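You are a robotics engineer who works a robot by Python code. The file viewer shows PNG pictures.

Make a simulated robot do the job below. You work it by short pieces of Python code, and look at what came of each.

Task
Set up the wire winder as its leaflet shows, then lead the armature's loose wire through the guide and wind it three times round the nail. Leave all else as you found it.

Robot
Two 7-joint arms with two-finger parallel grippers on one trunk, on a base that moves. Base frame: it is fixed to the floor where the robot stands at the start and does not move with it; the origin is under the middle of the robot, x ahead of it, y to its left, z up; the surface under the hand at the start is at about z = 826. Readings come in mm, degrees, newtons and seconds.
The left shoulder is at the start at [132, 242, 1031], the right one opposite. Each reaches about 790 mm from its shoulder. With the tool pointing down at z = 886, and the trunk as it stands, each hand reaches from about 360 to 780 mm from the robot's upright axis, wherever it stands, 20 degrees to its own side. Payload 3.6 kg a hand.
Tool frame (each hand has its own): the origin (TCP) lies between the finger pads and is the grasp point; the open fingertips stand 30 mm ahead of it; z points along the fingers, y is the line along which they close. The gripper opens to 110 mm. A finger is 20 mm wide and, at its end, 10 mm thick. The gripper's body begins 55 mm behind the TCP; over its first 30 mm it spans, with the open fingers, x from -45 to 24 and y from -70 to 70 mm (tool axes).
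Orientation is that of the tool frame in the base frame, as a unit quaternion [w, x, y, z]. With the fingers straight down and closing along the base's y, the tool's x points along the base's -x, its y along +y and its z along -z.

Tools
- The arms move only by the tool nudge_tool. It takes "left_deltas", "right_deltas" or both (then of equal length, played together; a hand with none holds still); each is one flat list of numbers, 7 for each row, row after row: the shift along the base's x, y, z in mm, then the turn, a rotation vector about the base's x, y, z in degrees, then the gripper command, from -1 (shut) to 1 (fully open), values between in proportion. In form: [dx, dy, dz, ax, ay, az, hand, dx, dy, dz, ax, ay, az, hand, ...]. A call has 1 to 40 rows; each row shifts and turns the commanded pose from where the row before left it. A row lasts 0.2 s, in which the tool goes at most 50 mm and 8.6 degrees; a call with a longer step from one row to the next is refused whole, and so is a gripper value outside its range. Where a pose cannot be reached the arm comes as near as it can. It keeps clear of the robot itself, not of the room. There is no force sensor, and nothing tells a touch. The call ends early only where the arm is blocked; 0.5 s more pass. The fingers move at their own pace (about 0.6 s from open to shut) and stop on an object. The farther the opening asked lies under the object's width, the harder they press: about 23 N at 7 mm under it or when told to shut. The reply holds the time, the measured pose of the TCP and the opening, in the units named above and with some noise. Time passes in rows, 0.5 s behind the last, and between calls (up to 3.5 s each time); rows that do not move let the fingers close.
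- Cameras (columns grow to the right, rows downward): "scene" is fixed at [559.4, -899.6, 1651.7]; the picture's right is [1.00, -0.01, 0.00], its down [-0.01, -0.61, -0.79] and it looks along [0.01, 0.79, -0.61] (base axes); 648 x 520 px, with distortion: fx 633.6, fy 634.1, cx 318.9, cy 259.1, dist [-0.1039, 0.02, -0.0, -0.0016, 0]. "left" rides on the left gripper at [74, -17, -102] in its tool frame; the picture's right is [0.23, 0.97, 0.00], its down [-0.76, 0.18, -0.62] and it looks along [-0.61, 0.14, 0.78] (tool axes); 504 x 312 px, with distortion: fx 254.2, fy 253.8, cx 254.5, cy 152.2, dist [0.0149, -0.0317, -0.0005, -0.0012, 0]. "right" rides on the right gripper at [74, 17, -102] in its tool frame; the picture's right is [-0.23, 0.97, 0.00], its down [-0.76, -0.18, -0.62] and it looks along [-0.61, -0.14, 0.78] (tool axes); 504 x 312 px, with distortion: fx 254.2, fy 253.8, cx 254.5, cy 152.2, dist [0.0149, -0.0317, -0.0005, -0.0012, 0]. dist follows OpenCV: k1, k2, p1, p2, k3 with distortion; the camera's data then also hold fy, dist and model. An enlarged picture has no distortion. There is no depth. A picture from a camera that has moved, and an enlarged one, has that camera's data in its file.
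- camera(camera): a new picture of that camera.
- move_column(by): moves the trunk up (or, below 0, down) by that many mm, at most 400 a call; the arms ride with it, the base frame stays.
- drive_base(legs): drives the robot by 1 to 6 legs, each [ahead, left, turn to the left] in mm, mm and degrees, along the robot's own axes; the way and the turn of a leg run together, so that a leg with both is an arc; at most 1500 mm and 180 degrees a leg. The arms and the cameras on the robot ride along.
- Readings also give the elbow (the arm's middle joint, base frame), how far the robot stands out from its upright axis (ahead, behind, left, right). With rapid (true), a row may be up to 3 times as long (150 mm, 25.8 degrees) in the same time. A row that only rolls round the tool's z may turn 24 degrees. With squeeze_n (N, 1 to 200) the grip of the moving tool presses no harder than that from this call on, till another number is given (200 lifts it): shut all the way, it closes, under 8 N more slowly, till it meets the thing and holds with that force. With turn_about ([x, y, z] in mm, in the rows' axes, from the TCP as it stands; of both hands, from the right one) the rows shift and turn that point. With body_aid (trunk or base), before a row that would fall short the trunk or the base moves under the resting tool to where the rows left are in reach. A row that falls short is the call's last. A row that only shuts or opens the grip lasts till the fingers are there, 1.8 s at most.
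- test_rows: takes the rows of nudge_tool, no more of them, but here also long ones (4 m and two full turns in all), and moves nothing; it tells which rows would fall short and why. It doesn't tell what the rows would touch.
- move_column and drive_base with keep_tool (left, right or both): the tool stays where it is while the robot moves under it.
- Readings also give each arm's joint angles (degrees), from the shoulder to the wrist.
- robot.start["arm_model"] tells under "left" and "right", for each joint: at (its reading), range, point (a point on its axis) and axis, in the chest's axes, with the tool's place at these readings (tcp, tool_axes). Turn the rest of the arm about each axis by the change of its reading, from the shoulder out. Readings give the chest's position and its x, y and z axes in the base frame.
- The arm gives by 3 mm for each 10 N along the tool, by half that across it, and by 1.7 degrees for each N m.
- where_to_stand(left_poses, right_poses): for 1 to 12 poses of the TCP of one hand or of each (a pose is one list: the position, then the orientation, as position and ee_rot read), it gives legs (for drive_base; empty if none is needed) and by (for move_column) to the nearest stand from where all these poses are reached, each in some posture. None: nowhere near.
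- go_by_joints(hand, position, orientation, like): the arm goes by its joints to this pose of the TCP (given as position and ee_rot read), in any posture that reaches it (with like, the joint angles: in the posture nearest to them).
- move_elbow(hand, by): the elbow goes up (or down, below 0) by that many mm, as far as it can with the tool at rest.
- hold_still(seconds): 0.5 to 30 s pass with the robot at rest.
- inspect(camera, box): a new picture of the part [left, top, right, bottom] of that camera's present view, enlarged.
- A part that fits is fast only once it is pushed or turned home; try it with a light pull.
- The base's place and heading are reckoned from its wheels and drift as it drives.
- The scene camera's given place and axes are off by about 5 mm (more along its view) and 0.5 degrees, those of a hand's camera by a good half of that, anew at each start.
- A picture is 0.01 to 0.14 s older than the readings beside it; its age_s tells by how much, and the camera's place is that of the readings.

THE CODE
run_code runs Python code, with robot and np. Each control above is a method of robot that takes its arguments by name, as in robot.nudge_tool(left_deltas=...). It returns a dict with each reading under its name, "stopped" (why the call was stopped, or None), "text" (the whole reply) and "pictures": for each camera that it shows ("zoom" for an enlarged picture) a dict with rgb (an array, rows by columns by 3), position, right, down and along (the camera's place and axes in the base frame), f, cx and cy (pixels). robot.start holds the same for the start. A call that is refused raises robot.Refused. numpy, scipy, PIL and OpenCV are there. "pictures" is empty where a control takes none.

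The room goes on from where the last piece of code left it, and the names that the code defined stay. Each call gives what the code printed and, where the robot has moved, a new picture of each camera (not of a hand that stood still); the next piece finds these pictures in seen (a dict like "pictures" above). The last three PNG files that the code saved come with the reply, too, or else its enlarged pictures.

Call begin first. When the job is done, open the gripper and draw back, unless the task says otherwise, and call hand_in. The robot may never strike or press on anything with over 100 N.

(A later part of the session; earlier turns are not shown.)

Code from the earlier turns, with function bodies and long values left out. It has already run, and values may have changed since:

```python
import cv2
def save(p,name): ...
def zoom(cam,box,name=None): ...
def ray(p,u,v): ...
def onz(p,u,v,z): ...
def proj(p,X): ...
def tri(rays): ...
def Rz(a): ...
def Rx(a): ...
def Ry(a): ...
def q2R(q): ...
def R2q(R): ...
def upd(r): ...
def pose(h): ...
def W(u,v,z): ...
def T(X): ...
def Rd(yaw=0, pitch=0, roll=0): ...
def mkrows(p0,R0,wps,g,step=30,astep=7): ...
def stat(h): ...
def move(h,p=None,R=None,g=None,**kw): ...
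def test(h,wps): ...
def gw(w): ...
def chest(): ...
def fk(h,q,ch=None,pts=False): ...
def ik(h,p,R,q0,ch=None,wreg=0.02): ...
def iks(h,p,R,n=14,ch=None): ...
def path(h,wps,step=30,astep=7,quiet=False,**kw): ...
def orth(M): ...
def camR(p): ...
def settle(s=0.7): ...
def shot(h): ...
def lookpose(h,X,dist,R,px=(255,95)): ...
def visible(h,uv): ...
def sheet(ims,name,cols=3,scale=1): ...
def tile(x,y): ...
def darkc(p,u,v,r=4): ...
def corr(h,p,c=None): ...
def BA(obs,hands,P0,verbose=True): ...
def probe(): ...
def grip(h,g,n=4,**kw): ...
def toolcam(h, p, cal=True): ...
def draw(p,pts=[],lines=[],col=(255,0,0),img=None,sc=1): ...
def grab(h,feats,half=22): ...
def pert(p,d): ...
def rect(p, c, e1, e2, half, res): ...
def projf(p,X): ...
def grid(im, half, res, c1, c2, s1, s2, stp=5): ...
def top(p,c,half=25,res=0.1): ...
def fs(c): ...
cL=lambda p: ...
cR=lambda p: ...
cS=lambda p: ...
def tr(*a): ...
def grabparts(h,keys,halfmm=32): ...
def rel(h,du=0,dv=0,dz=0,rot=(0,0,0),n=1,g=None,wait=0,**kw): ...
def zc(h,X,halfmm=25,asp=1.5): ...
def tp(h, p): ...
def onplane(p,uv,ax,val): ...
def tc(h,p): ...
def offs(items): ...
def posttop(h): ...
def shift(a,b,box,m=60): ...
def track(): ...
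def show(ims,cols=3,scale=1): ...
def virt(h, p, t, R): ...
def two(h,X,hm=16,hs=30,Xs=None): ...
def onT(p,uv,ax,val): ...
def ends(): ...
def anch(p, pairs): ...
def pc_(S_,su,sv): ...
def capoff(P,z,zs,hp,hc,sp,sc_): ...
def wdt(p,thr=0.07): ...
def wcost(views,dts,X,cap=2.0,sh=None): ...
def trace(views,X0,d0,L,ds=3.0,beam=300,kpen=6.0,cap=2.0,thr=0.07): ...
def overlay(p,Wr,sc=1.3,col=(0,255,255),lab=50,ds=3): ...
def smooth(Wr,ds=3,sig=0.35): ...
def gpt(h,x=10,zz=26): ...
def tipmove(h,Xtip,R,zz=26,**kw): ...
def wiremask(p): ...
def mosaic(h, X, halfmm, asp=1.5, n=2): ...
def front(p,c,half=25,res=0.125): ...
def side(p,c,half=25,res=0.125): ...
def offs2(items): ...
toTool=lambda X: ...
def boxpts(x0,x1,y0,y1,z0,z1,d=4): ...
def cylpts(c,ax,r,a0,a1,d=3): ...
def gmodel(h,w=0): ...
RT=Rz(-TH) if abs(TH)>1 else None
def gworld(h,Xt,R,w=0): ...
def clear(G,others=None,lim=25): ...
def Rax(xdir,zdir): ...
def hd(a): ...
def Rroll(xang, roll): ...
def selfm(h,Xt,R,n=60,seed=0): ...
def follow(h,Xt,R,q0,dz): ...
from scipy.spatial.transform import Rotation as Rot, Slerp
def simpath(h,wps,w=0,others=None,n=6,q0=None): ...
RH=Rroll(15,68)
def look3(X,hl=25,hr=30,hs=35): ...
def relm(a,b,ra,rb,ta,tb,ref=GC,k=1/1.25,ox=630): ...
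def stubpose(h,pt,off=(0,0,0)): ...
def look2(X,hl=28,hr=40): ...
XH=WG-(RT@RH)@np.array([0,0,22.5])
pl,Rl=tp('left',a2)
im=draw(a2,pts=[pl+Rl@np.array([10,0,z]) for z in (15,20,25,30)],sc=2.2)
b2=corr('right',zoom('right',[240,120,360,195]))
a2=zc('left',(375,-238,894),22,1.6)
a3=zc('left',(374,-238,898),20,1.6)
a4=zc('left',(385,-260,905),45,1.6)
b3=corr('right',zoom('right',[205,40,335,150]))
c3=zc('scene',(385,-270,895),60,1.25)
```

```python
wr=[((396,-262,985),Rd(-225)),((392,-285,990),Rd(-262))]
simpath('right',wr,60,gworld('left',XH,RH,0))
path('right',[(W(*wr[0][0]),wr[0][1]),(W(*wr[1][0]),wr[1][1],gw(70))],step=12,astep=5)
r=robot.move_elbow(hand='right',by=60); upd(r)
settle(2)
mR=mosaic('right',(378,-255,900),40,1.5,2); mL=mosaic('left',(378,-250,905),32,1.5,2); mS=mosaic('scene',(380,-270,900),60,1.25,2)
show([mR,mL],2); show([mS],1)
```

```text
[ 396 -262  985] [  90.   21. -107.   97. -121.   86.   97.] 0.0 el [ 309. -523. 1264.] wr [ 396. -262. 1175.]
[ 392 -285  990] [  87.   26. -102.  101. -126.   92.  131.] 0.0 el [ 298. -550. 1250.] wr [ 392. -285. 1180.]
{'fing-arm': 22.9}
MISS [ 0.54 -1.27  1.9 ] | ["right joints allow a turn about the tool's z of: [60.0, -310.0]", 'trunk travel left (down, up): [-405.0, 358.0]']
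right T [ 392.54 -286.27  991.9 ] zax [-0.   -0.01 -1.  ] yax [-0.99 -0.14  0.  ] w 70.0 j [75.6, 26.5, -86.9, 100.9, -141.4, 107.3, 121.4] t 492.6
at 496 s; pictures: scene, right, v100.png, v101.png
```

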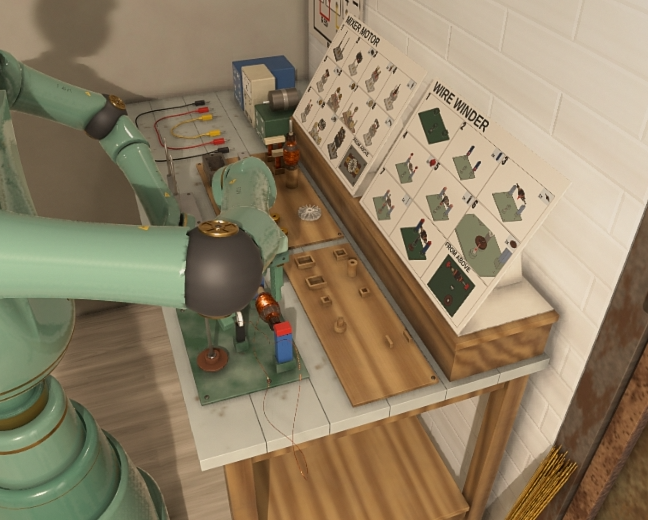

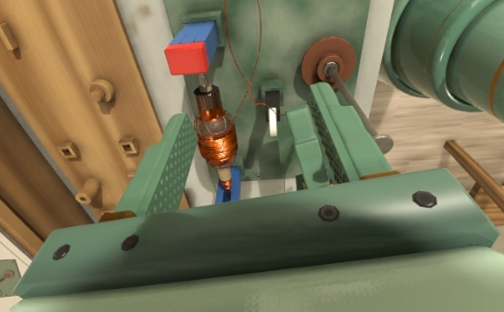

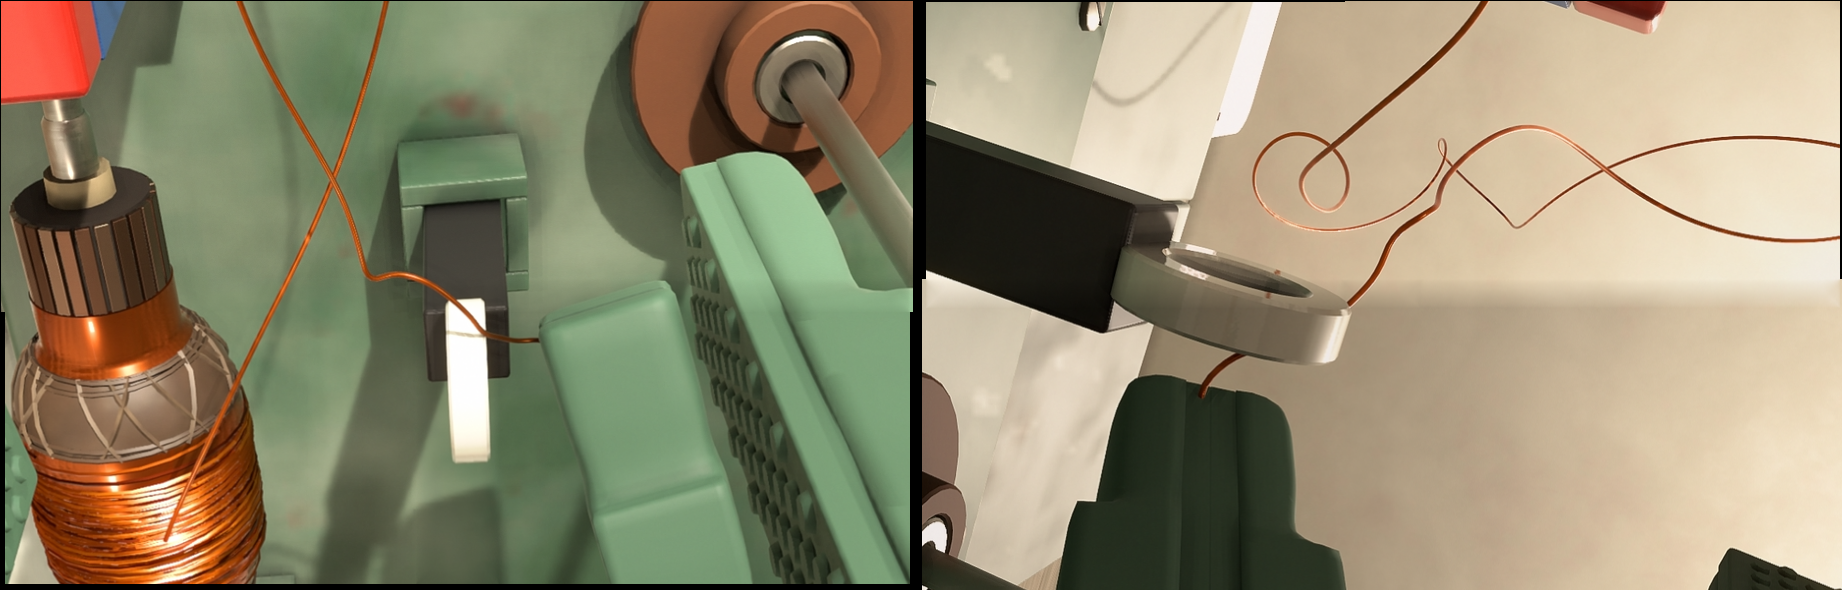

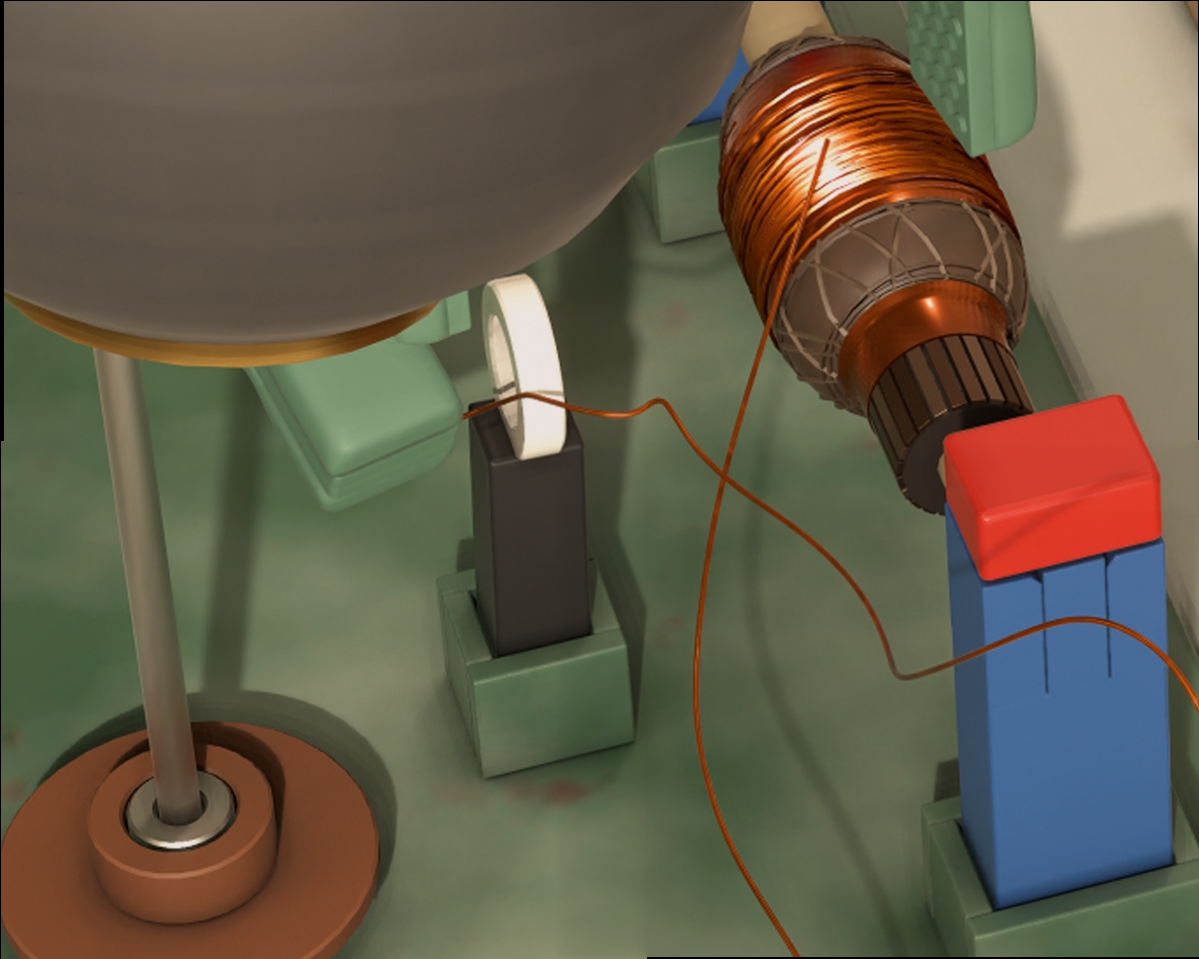

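```python
an=zc('left',(375,-238,894),22,1.6)
bl=(0.5*a2['rgb'].astype(float)+0.5*an['rgb'].astype(float)).astype(np.uint8)
print(a2['cx'],a2['cy'],a2['f'],an['cx'],an['cy'],an['f'])
# align by intrinsics only (the left hand has not moved)
def same(pa,pb):
    yy,xx=np.mgrid[:pa['rgb'].shape[0],:pa['rgb'].shape[1]].astype(np.float32)
    return pa['rgb'],pb['rgb']
show([a2,an],2,1.6)
print(T(a2['position']),T(an['position']))
pts=[((540,340),(465,416)),((487,333),(525,395)),((415,279),(620,414)),((372,275),(660,402))]
for r_,s_ in pts: print(tr((mR,r_),(mS,s_)))
```

```text
218.2 387.5 945.6 218.2 395.0 945.6
[ 397.45 -104.92  923.83] [ 396.57 -105.04  924.13]
(array([ 365.79, -242.65,  892.76]), array([0.21, 0.21]))
(array([ 373.89, -247.7 ,  898.59]), array([0.15, 0.15]))
(array([ 384.3 , -259.84,  902.71]), array([0.13, 0.13]))
(array([ 389.92, -262.13,  905.21]), array([0.25, 0.25]))
at 496 s; pictures: v102.png
```

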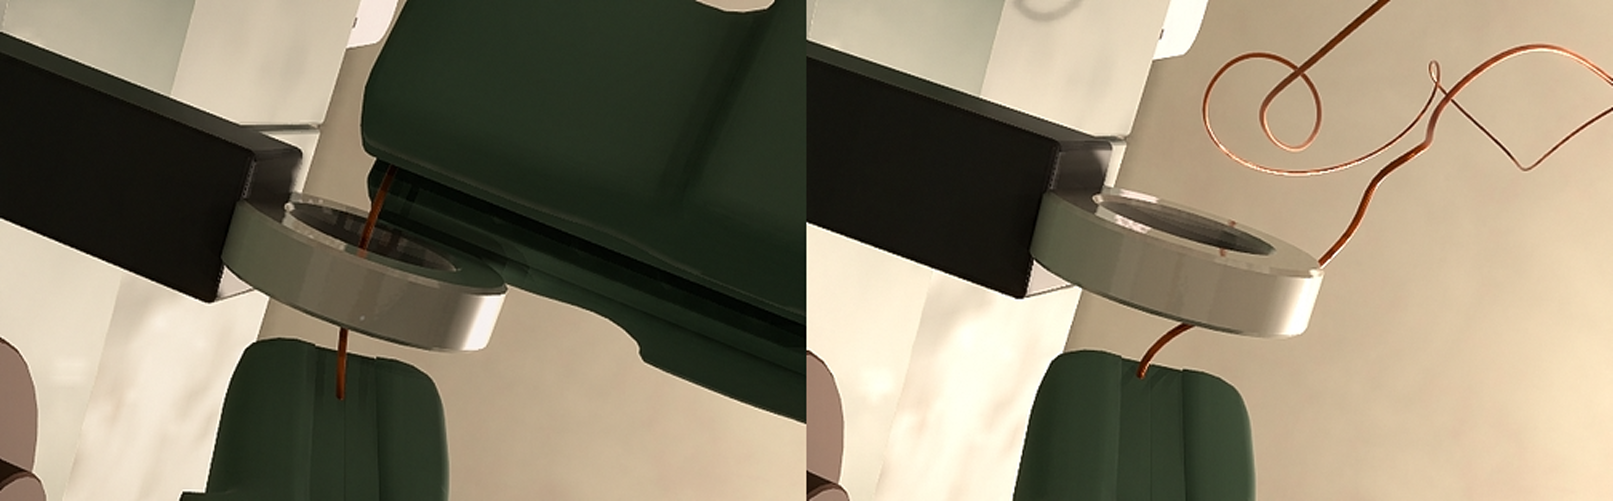

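```python
path('right',[(W(410,-340,1045),Rd(-245),gw(40))],step=15,astep=5)
XL=XH.copy()
wl=[(XH+np.array([-2,-3,12]),RH),(XH+np.array([0,-5,40]),RH),(XH+np.array([8,-8,75]),RH)]
simpath('left',wl,0,gworld('right',(410,-340,1045),Rd(-245),40))
path('left',[(W(*x),R) for x,R in wl],step=5)
settle(2)
Xc=np.array([385,-270,980.])
mR=mosaic('right',Xc,40,1.5,2); mL=mosaic('left',(378,-255,978),32,1.5,2); mS=mosaic('scene',(400,-350,930),170,1.25,2)
show([mR,mL],2); show([mS],1)
```

```text
MISS [-0.03 -0.2  -2.8 ] | ["right joints allow a turn about the tool's z of: [90.0, -280.0]", 'trunk travel left (down, up): [-405.0, 358.0]']
right T [ 409.97 -340.2  1042.2 ] zax [ 0.  0. -1.] yax [-0.91 -0.42 -0.  ] w 39.9 j [98.1, 34.0, -105.8, 103.8, -116.7, 90.5, 107.1] t 497.9
[ 345. -223.  914.] [ 52.  34. -96. 100.  21.  -2. -62.] 0.0 el [ 214.  197. 1105.] wr [300. -52. 985.]
[ 347. -225.  942.] [ 52.  36. -92. 105.  45.  -7. -82.] 0.0 el [ 213.  204. 1110.] wr [ 302.  -54. 1013.]
[ 355. -228.  977.] [ 50.  37. -84. 109.  59. -16. -92.] 0.0 el [ 209.  207. 1108.] wr [ 310.  -57. 1048.]
{'fing-guide': 4.4, 'cam-post1': 17.2, 'fing-nail': 24.7}
MISS [-0.07  0.75  1.87] | ["left joints allow a turn about the tool's z of: [240.0, -290.0]", 'trunk travel left (down, up): [-405.0, 358.0]']
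left T [ 355.03 -226.8   978.9 ] zax [ 0.24 -0.9  -0.38] yax [ 0.1  -0.36  0.93] w 0.0 j [45.5, 36.2, -78.2, 108.8, 66.9, -20.5, -99.7] t 503.6
at 506 s; pictures: scene, right, left, v103.png, v104.png
```

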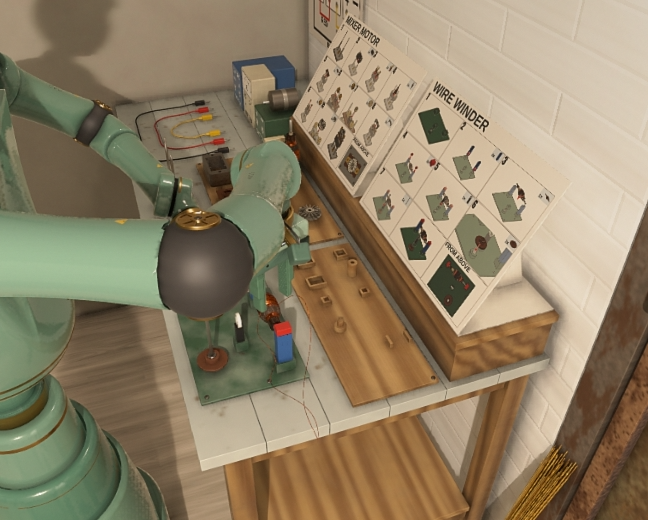

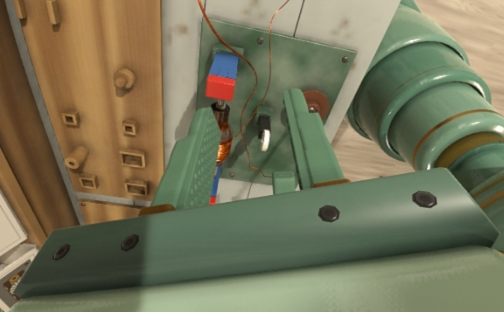

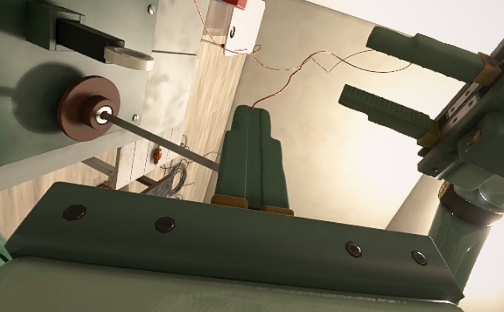

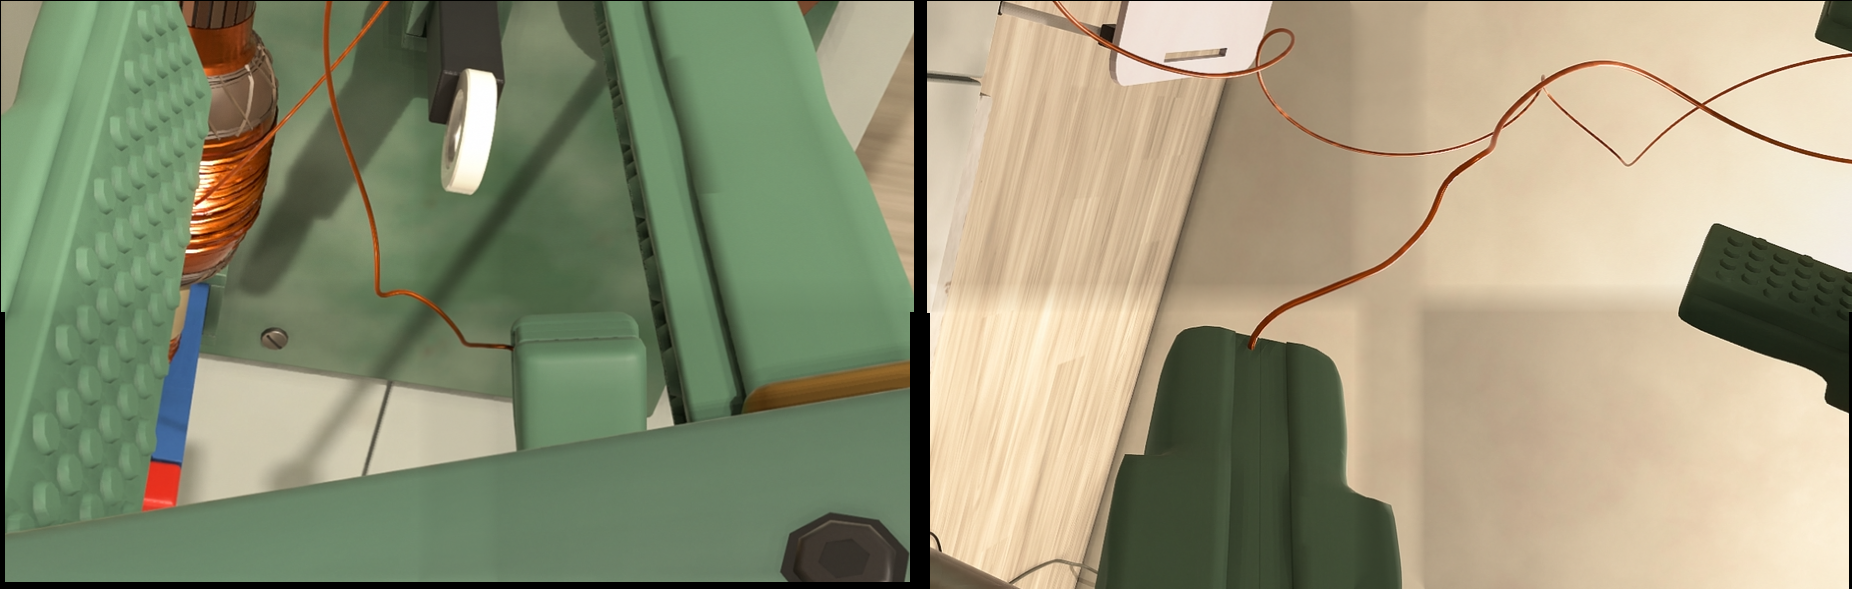

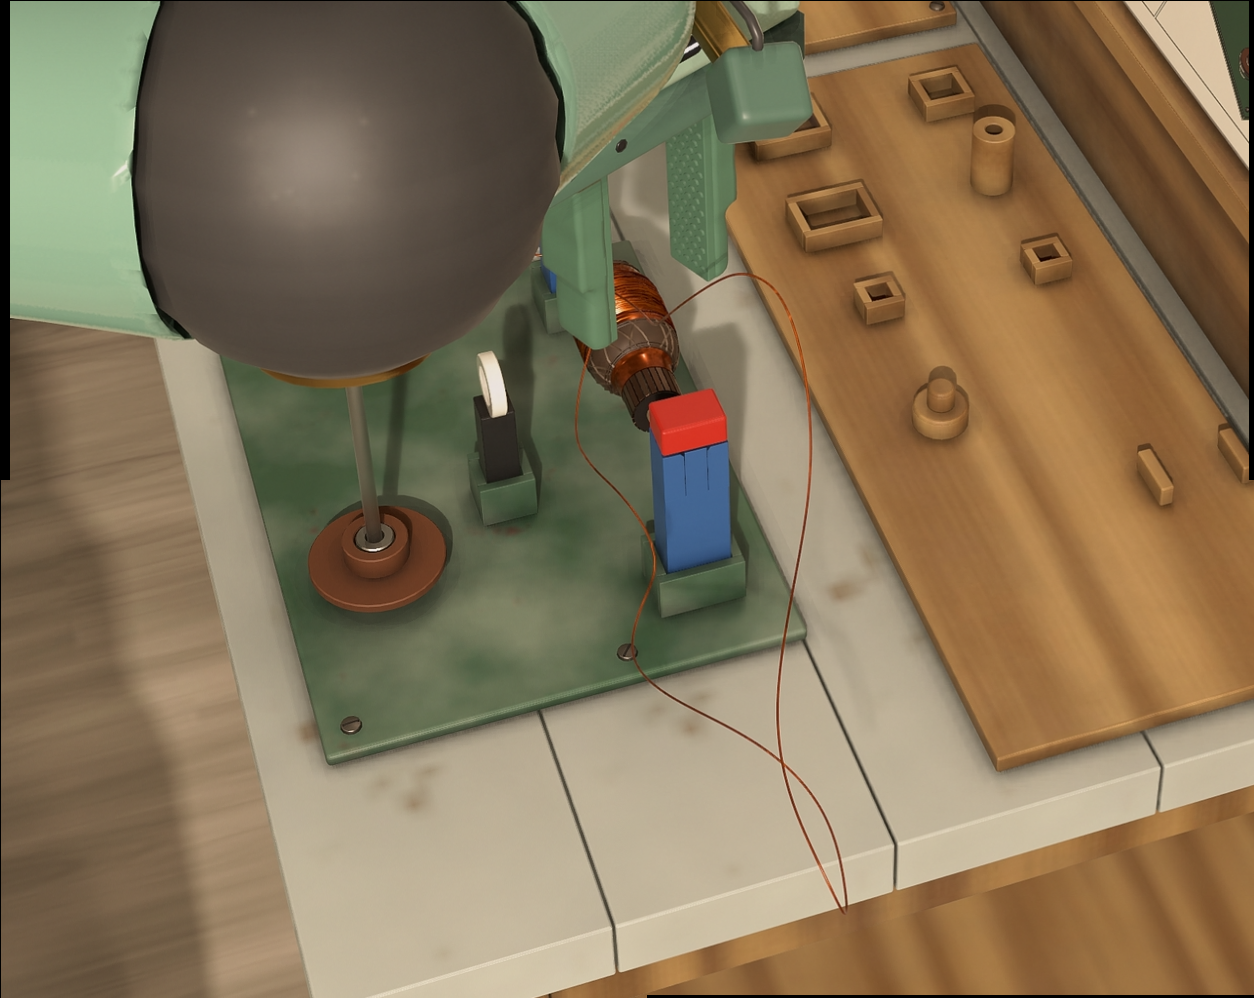

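```python
for r_,l_ in [((511,348),(1252-927,348)),((465,343),(1385-927,268)),((405,293),(1443-927,190)),((380,293),(1492-927,148))]:
    print(tr((mR,r_),(mL,l_)))
pl,Rl=tp('left',mL); print(T(pl),T(pl+Rl@np.array([10,0,28.])))
mR2=mosaic('right',(395,-310,995),60,1.2,2); mL2=mosaic('left',(390,-290,1000),50,1.5,2)
show([mR2,mL2],2)
```

```text
(array([ 369.68, -247.07,  965.93]), array([1.23, 1.23]))
(array([ 380.82, -256.47,  975.8 ]), array([0.24, 0.24]))
(array([ 391.21, -265.94,  977.33]), array([1.31, 1.31]))
(array([ 396.39, -268.61,  980.85]), array([0.36, 0.36]))
[ 352.66 -226.57  977.22] [ 368.97 -249.11  966.74]
at 506 s; pictures: v105.png
```

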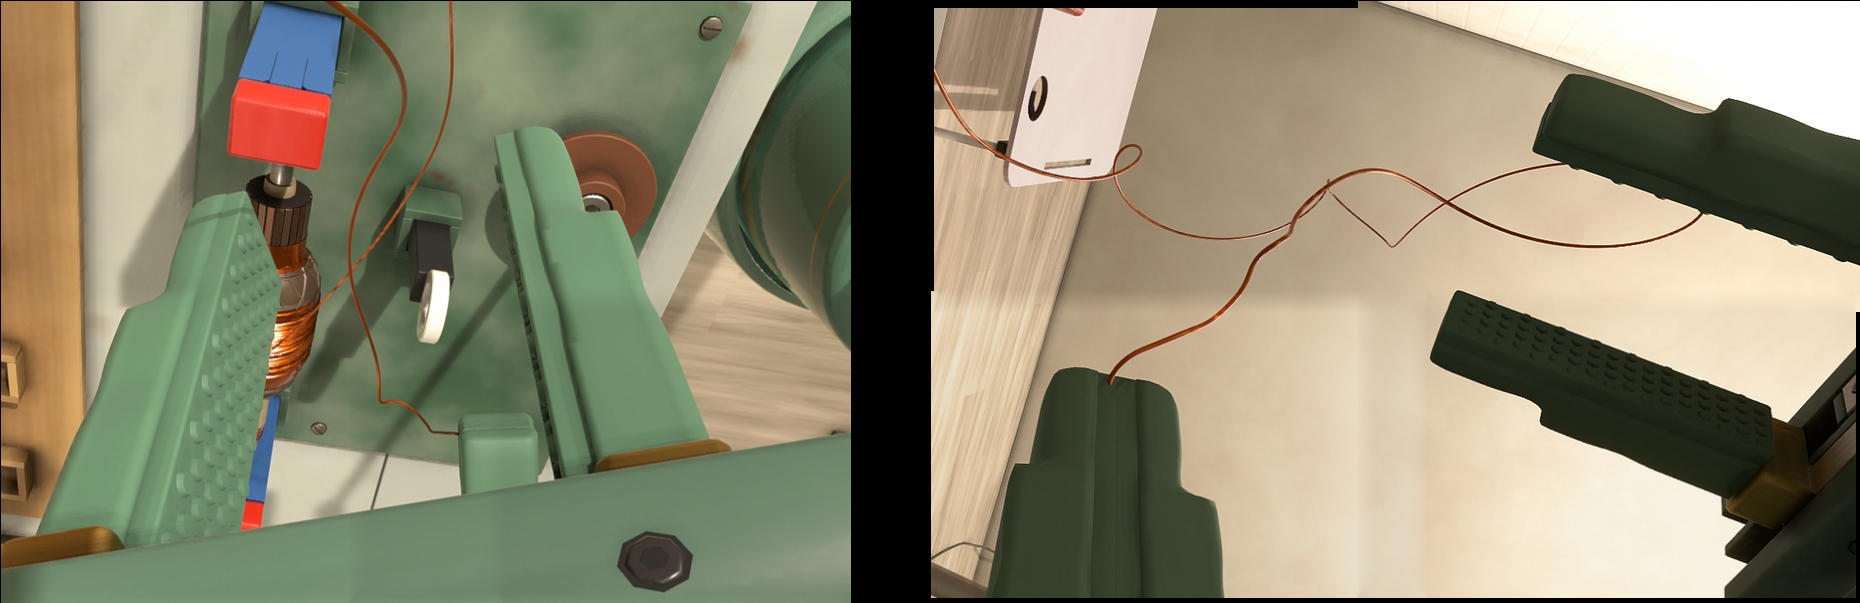

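```python
Wr=np.array(trace([mR2,mL2],np.array([396.6,-269.2,981.0]),np.array([0.3,-0.93,0.15]),100)[0])
print(Wr[::2].round(1))
show([overlay(mR2,Wr,1),overlay(mL2,Wr,1)],2)
```

```text
[[ 397.  -269.7  980.8]
 [ 398.4 -275.5  980.1]
 [ 400.6 -281.1  979.9]
 [ 402.8 -286.6  980.6]
 [ 405.1 -292.1  981.7]
 [ 407.4 -297.4  983.3]
 [ 409.2 -302.7  985.4]
 [ 410.5 -308.1  987.7]
 [ 410.8 -312.9  991.2]
 [ 410.5 -317.3  995.2]
 [ 409.8 -321.9  999.1]
 [ 409.2 -326.6 1002.8]
 [ 408.7 -331.2 1006.5]
 [ 408.4 -335.7 1010.5]
 [ 408.6 -339.7 1015. ]
 [ 408.7 -343.2 1019.9]
 [ 409.1 -346.5 1024.9]]
at 506 s; pictures: v106.png
```

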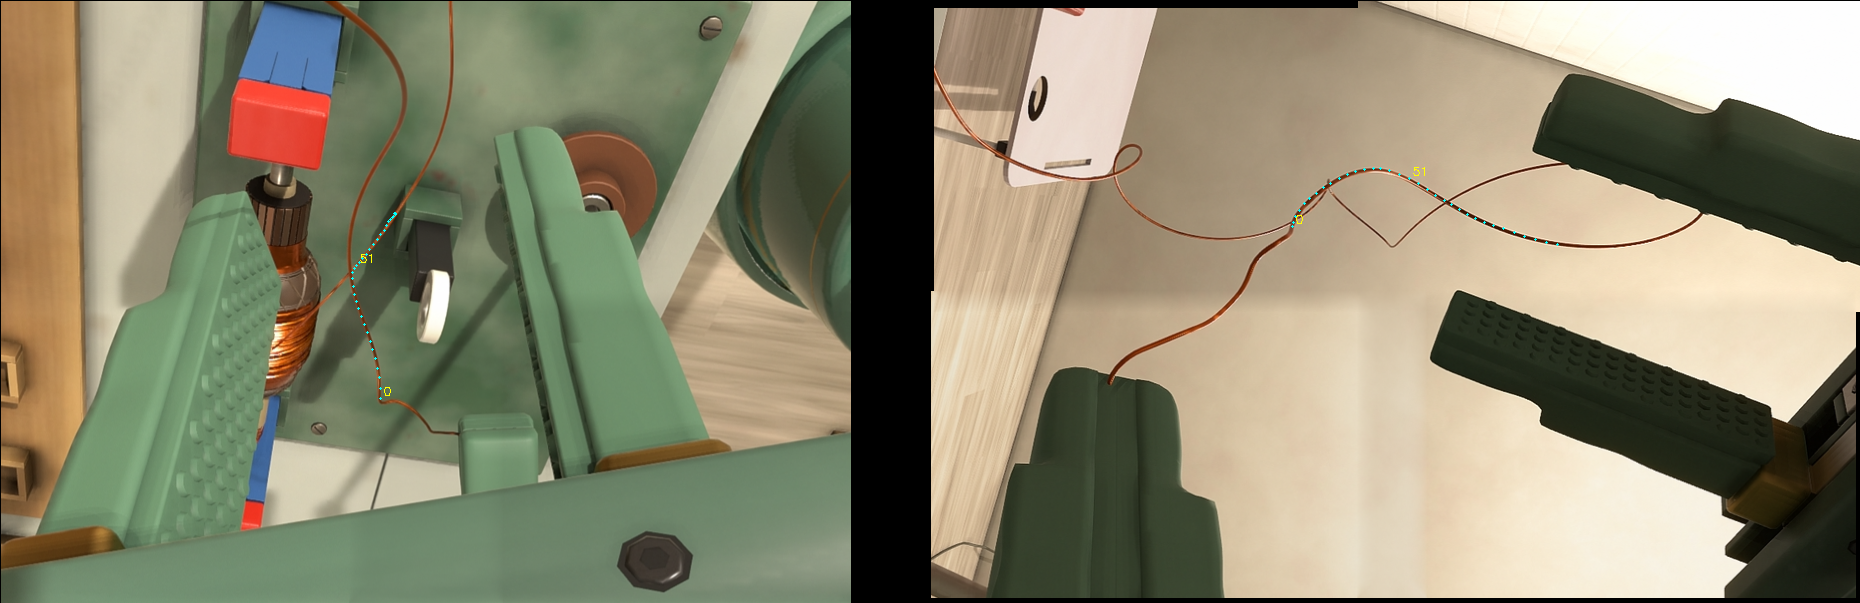

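```python
XLn=wl[-1][0]; GL=gworld('left',XLn,RH,0)
for pit in (-10,-15,-20):
    Rg=Rd(120-360,pit); Xg=np.array([398,-273.5,980.4])-RT@Rg@np.array([0,0,24.])
    print(pit,Xg.round(1),clear(gworld('right',Xg,Rg,24),GL,40))
Rg=Rd(120-360,-15); Xg=np.array([398,-273.5,980.4])-RT@Rg@np.array([0,0,24.])
Xa=Xg-RT@Rg@np.array([0,0,18.])
simpath('right',[((404,-300,1035),Rd(-241,-8)),(Xa,Rg)],30,GL)
path('right',[(W(404,-300,1035),Rd(-241,-8),gw(30)),(W(*Xa),Rg,gw(24))],step=8,astep=3)
settle(1.0)
a,b=look2((392,-266,980),30,30)
```

```text
-10 [ 395.9 -269.9 1004. ] {'fing-o_fing': 18.7, 'body-o_body': 23.7}
-15 [ 394.9 -268.1 1003.6] {'fing-o_fing': 18.6, 'body-o_body': 15.9}
-20 [ 393.9 -266.4 1003. ] {'fing-o_fing': 18.3, 'body-o_fing': 38.3, 'body-o_body': 7.8}
[ 404 -300 1035] [  99.   24. -108.  103. -123.   95.  112.] 0.0 el [ 305. -540. 1307.] wr [ 391. -277. 1223.]
[ 393. -264. 1021.] [  99.   14. -112.  101. -127.   97.  118.] 0.0 el [ 318. -487. 1309.] wr [ 368. -221. 1205.]
{'body-o_body': 16.8, 'fing-o_fing': 21.2}
MISS [1.26 1.25 1.73] | ["right joints allow a turn about the tool's z of: [80.0, -300.0]", 'trunk travel left (down, up): [-405.0, 358.0]']
right T [ 393.82 -262.84 1022.7 ] zax [ 0.13 -0.22 -0.97] yax [-0.87 -0.5  -0.  ] w 23.9 j [99.3, 13.7, -111.7, 100.6, -126.8, 97.8, 117.8] t 508.7
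at 510 s; pictures: scene, right, v107.png
```

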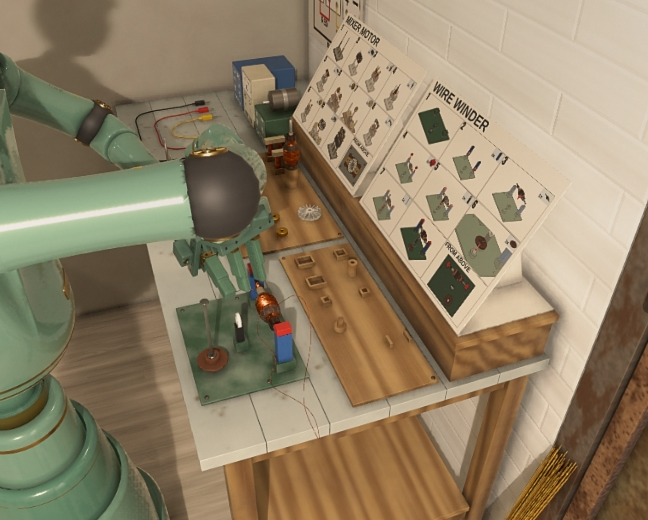

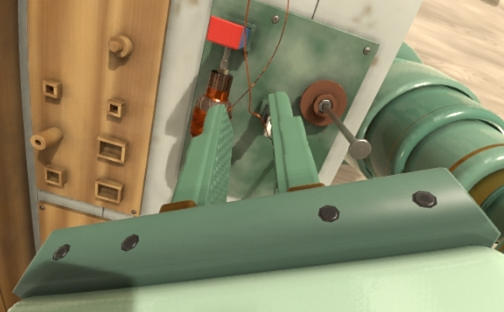

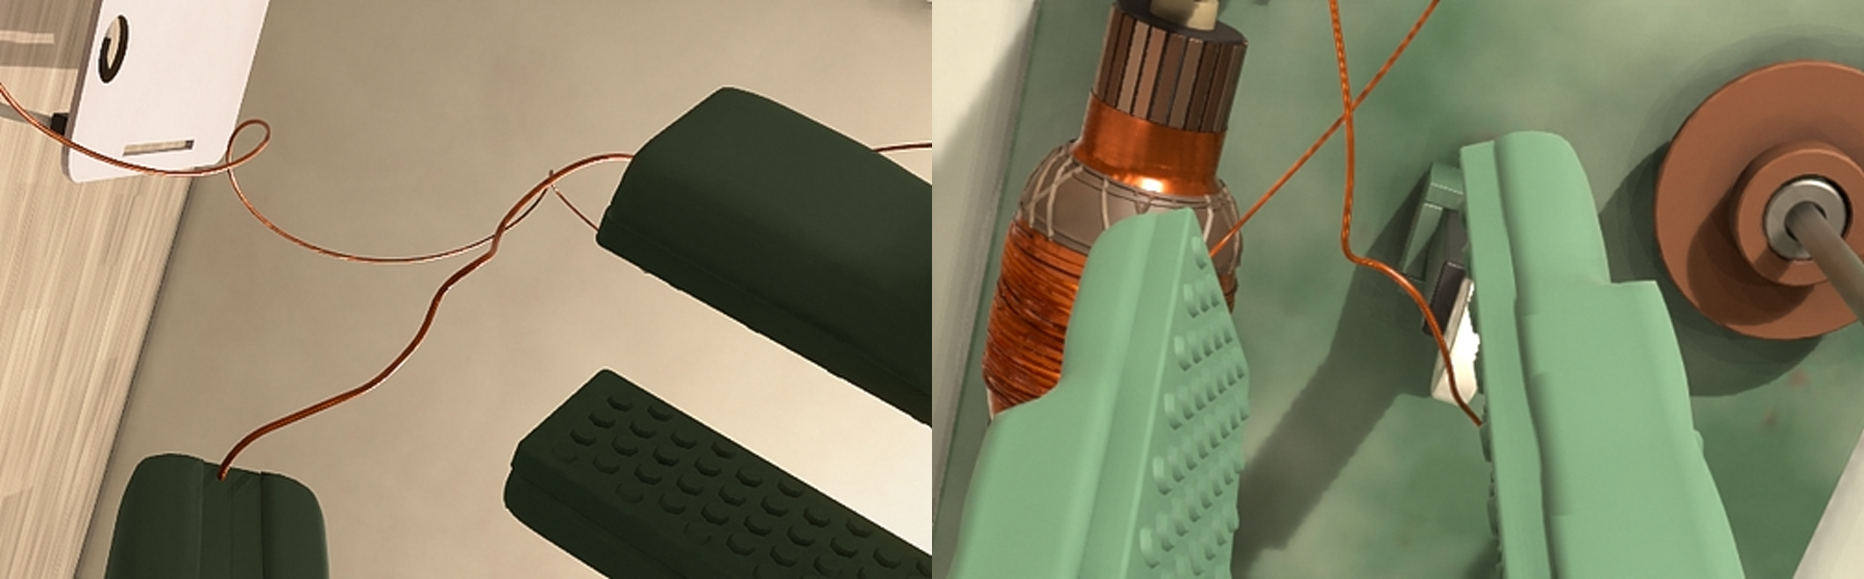

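```python
k=1/1.85
pr,Rr=tp('right',b)
for X in [(-10,-12,30),(-10,12,30),(10,12,30)]: print(X,(proj(a,pr+Rr@np.array(X,float))/k).round(0))
A=anch(a,[(T(pr+Rr@np.array([-10,-12,30.])),(598*k,240*k)),(T(pr+Rr@np.array([-10,12,30.])),(512*k,465*k)),(T(pr+Rr@np.array([10,12,30.])),(605*k,369*k))])
X,e=tr((A,(492*k,253*k)),(b,(418*k,258*k))); kt=Rr.T@(W(*X)-pr); print(kt.round(1),e)
# target: kink at tool (-4,1,23.5)
d=RT@Rg@(kt-np.array([-4,1,23.5])); print(d.round(1),(Xa+d).round(1),Xg.round(1))
```

```text
(-10, -12, 30) [[603. 216.]]
(-10, 12, 30) [[528. 415.]]
(10, 12, 30) [[619. 335.]]
[-4.8 -2.3 41.7] [1.14 1.14]
[  4.8  -1.8 -17.8] [ 397.4 -265.9 1003.1] [ 394.9 -268.1 1003.6]
at 510 s; pictures: none, as the robot has not moved
```

```python
Xg=np.array([396.4,-266.8,1003.0])
path('right',[(W(*Xg),Rg)],step=4)
grip('right',gw(10),3)
settle(0.6)
a,b=look2((392,-266,980),24,26)
```

```text
MISS [ 0.14 -2.34  0.1 ] | ["right joints allow a turn about the tool's z of: [70.0, -300.0]", 'trunk travel left (down, up): [-405.0, 358.0]']
right T [ 396.54 -269.14 1003.1 ] zax [ 0.13 -0.22 -0.97] yax [-0.87 -0.5  -0.  ] w 23.9 j [97.1, 13.9, -112.8, 99.5, -128.3, 96.0, 118.2] t 511.4
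at 513 s; pictures: scene, right, v108.png
```

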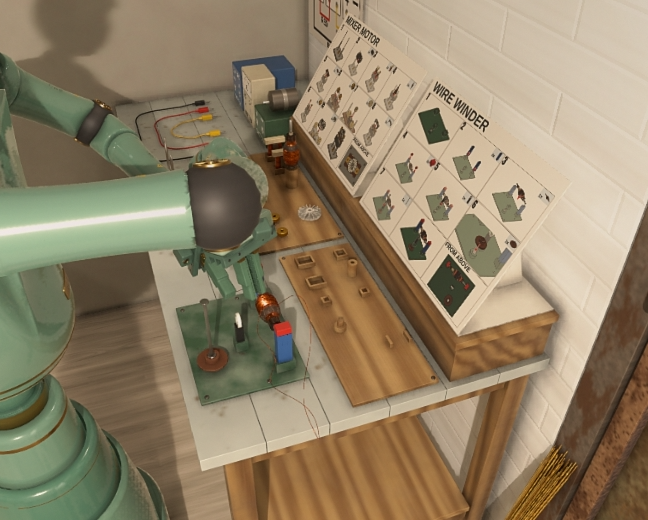

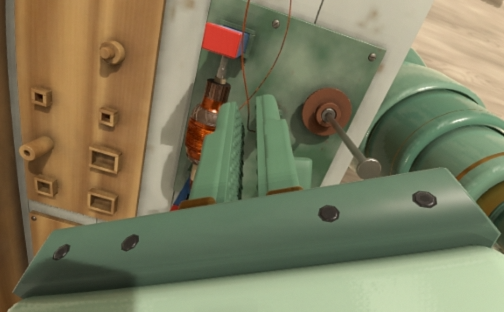

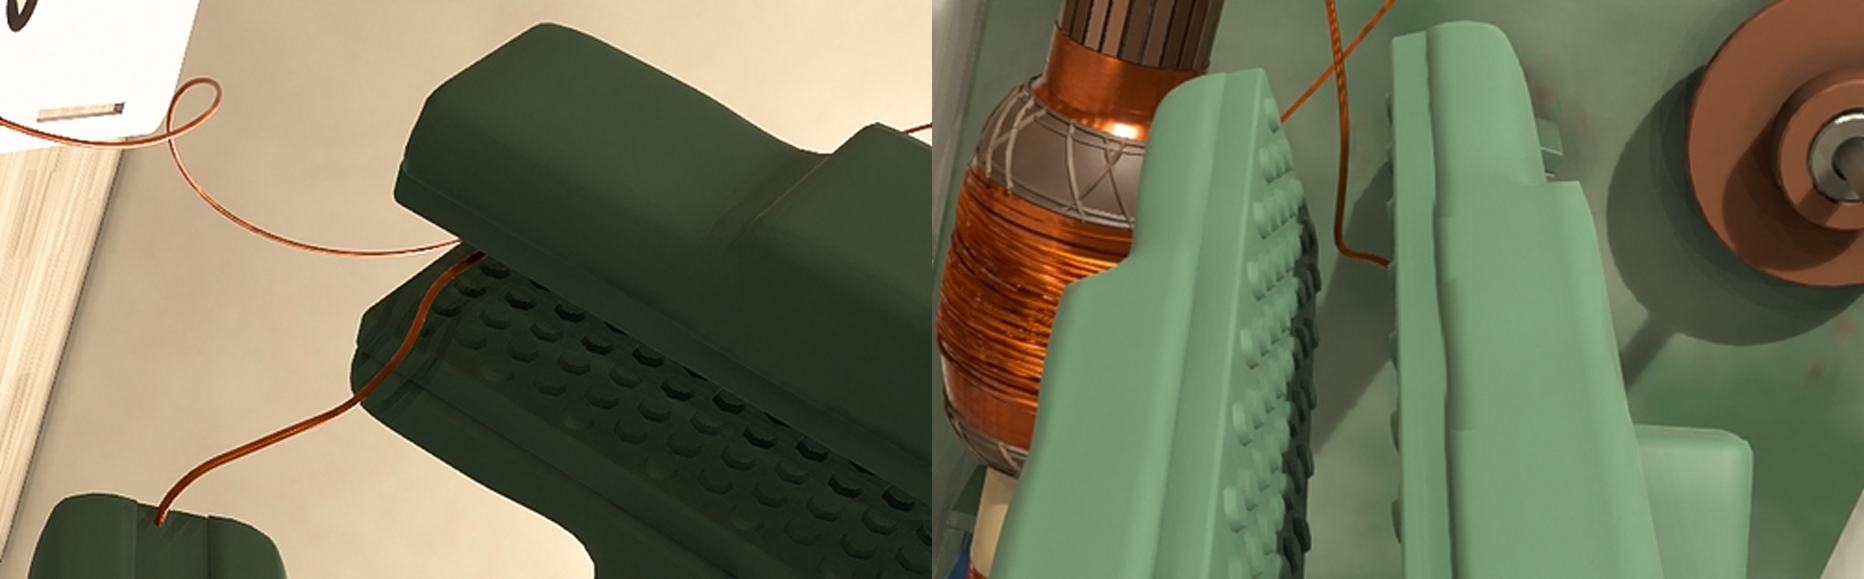

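```python
grip('right',-1,4); settle(0.6); stat('right')
a,b=look2((385,-260,976),24,26)
```

```text
right T [ 394.78 -267.81 1004.2 ] zax [ 0.13 -0.22 -0.97] yax [-0.87 -0.5  -0.  ] w 0.0 j [97.2, 13.9, -112.8, 99.5, -128.3, 96.1, 118.2] t 514.9
at 515 s; pictures: scene, right, v109.png
```

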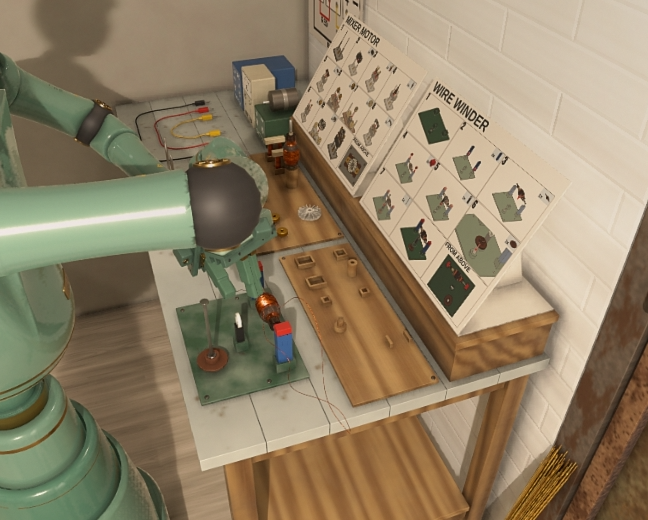

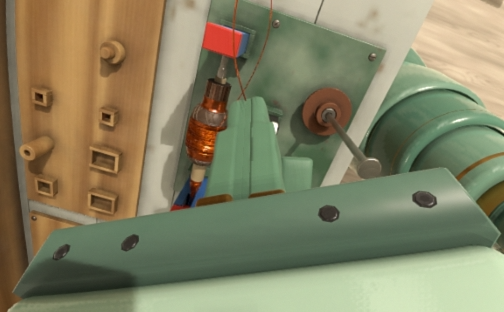

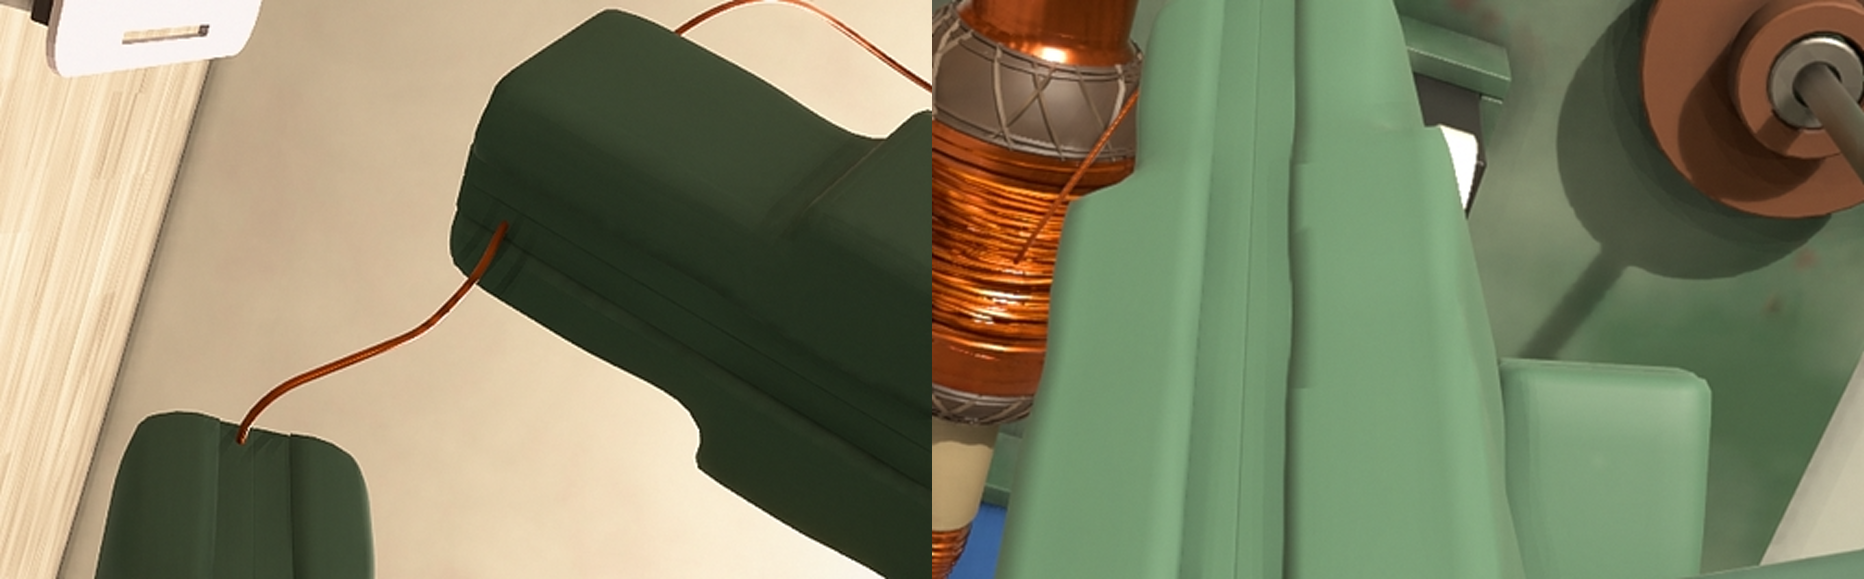

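```python
El=XLn+RT@RH@np.array([10,0,28.]); Er=Xg+RT@Rg@np.array([-10,0,25.5])
print(El.round(1),Er.round(1),(Er-El).round(1),np.linalg.norm(Er-El))
L0=np.linalg.norm(Er-El)
R2=Rd(140-360,0); Er2=El-(L0+1.0)*hd(160)+np.array([0,0,-0.5])
X2=Er2-RT@R2@np.array([-10,0,25.5])
sl=Slerp([0,1],Rot.from_matrix([Rg,R2])); wp=[]
for t in np.linspace(0,1,5)[1:]:
    c=(Er-El)*(1-t)+(Er2-El)*t; c=c/np.linalg.norm(c)*(L0+1.0*t); R_=sl(t).as_matrix()
    wp.append((El+c-RT@R_@np.array([-10,0,25.5]),R_))
simpath('right',wp,0,GL,n=1)
path('right',[(W(*x),R) for x,R in wp],step=3,astep=3)
settle(0.7)
a,b=look2((385,-255,967),24,40)
```

```text
[ 371.5 -250.   966.5] [ 394.9 -264.2  975.8] [ 23.4 -14.1   9.2] 28.839564666723934
[ 399. -267. 1000.] [  96.   16. -111.   99. -127.   93.  112.] 0.0 el [ 316. -499. 1291.] wr [ 379. -236. 1187.]
[ 402. -267.  998.] [  95.   18. -110.   98. -125.   90.  105.] 0.0 el [ 314. -509. 1284.] wr [ 388. -247. 1186.]
[ 405. -267.  995.] [  93.   20. -108.   97. -122.   88.   98.] 0.0 el [ 312. -518. 1277.] wr [ 397. -257. 1184.]
[ 407. -267.  992.] [  91.   21. -107.   96. -120.   87.   90.] 0.0 el [ 309. -525. 1269.] wr [ 407. -267. 1182.]
{'fing-o_fing': 19.8, 'body-o_body': 19.8}
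right T [ 407.87 -267.49  991.2 ] zax [-0. -0. -1.] yax [-0.64 -0.77  0.  ] w 0.0 j [92.7, 20.3, -108.5, 95.1, -117.6, 84.9, 90.4] t 519.0
at 520 s; pictures: scene, right, v110.png
```

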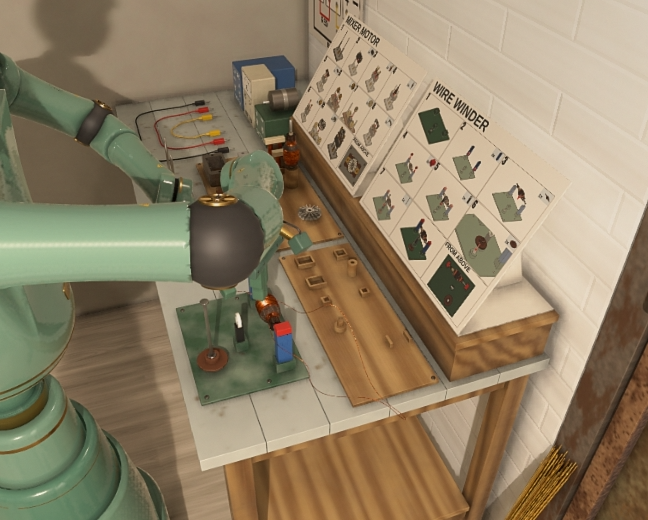

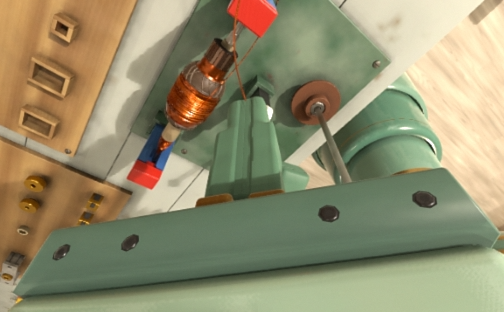

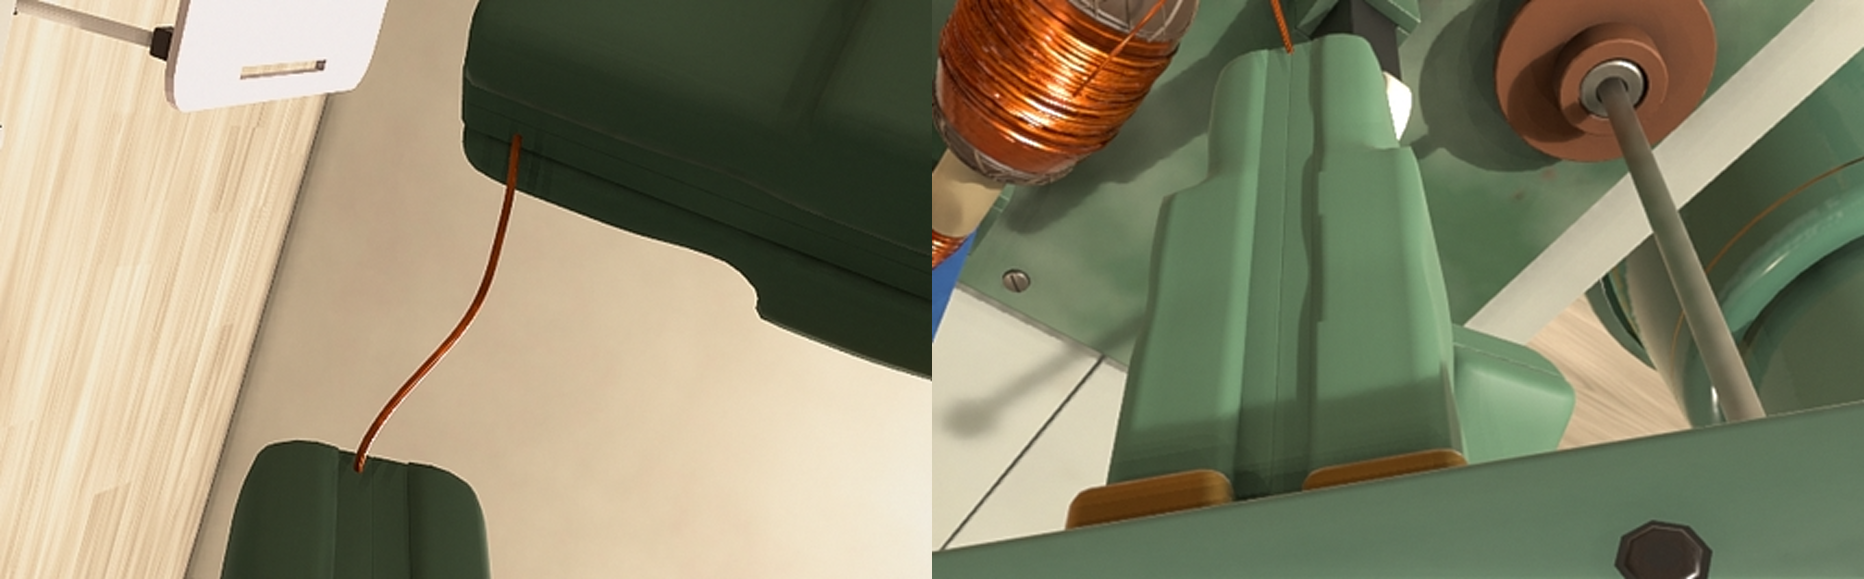

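```python
X2=wp[-1][0]-1.5*hd(160)
path('right',[(W(*X2),R2)],step=1)
settle(0.5)
a0=zc('left',(378,-252,967),24,1.6)
grip('left',gw(24),5); settle(1.0)
a=zc('left',(378,-252,967),24,1.6); b=corr('right',zoom('right',[240,120,340,182]))
show([a0,a,b],3,1.25)
```

```text
right T [ 408.   -267.43  991.3 ] zax [-0. -0. -1.] yax [-0.64 -0.77  0.  ] w 0.0 j [92.7, 20.3, -108.5, 95.1, -117.7, 84.9, 90.5] t 520.1
at 523 s; pictures: scene, left, v111.png
```

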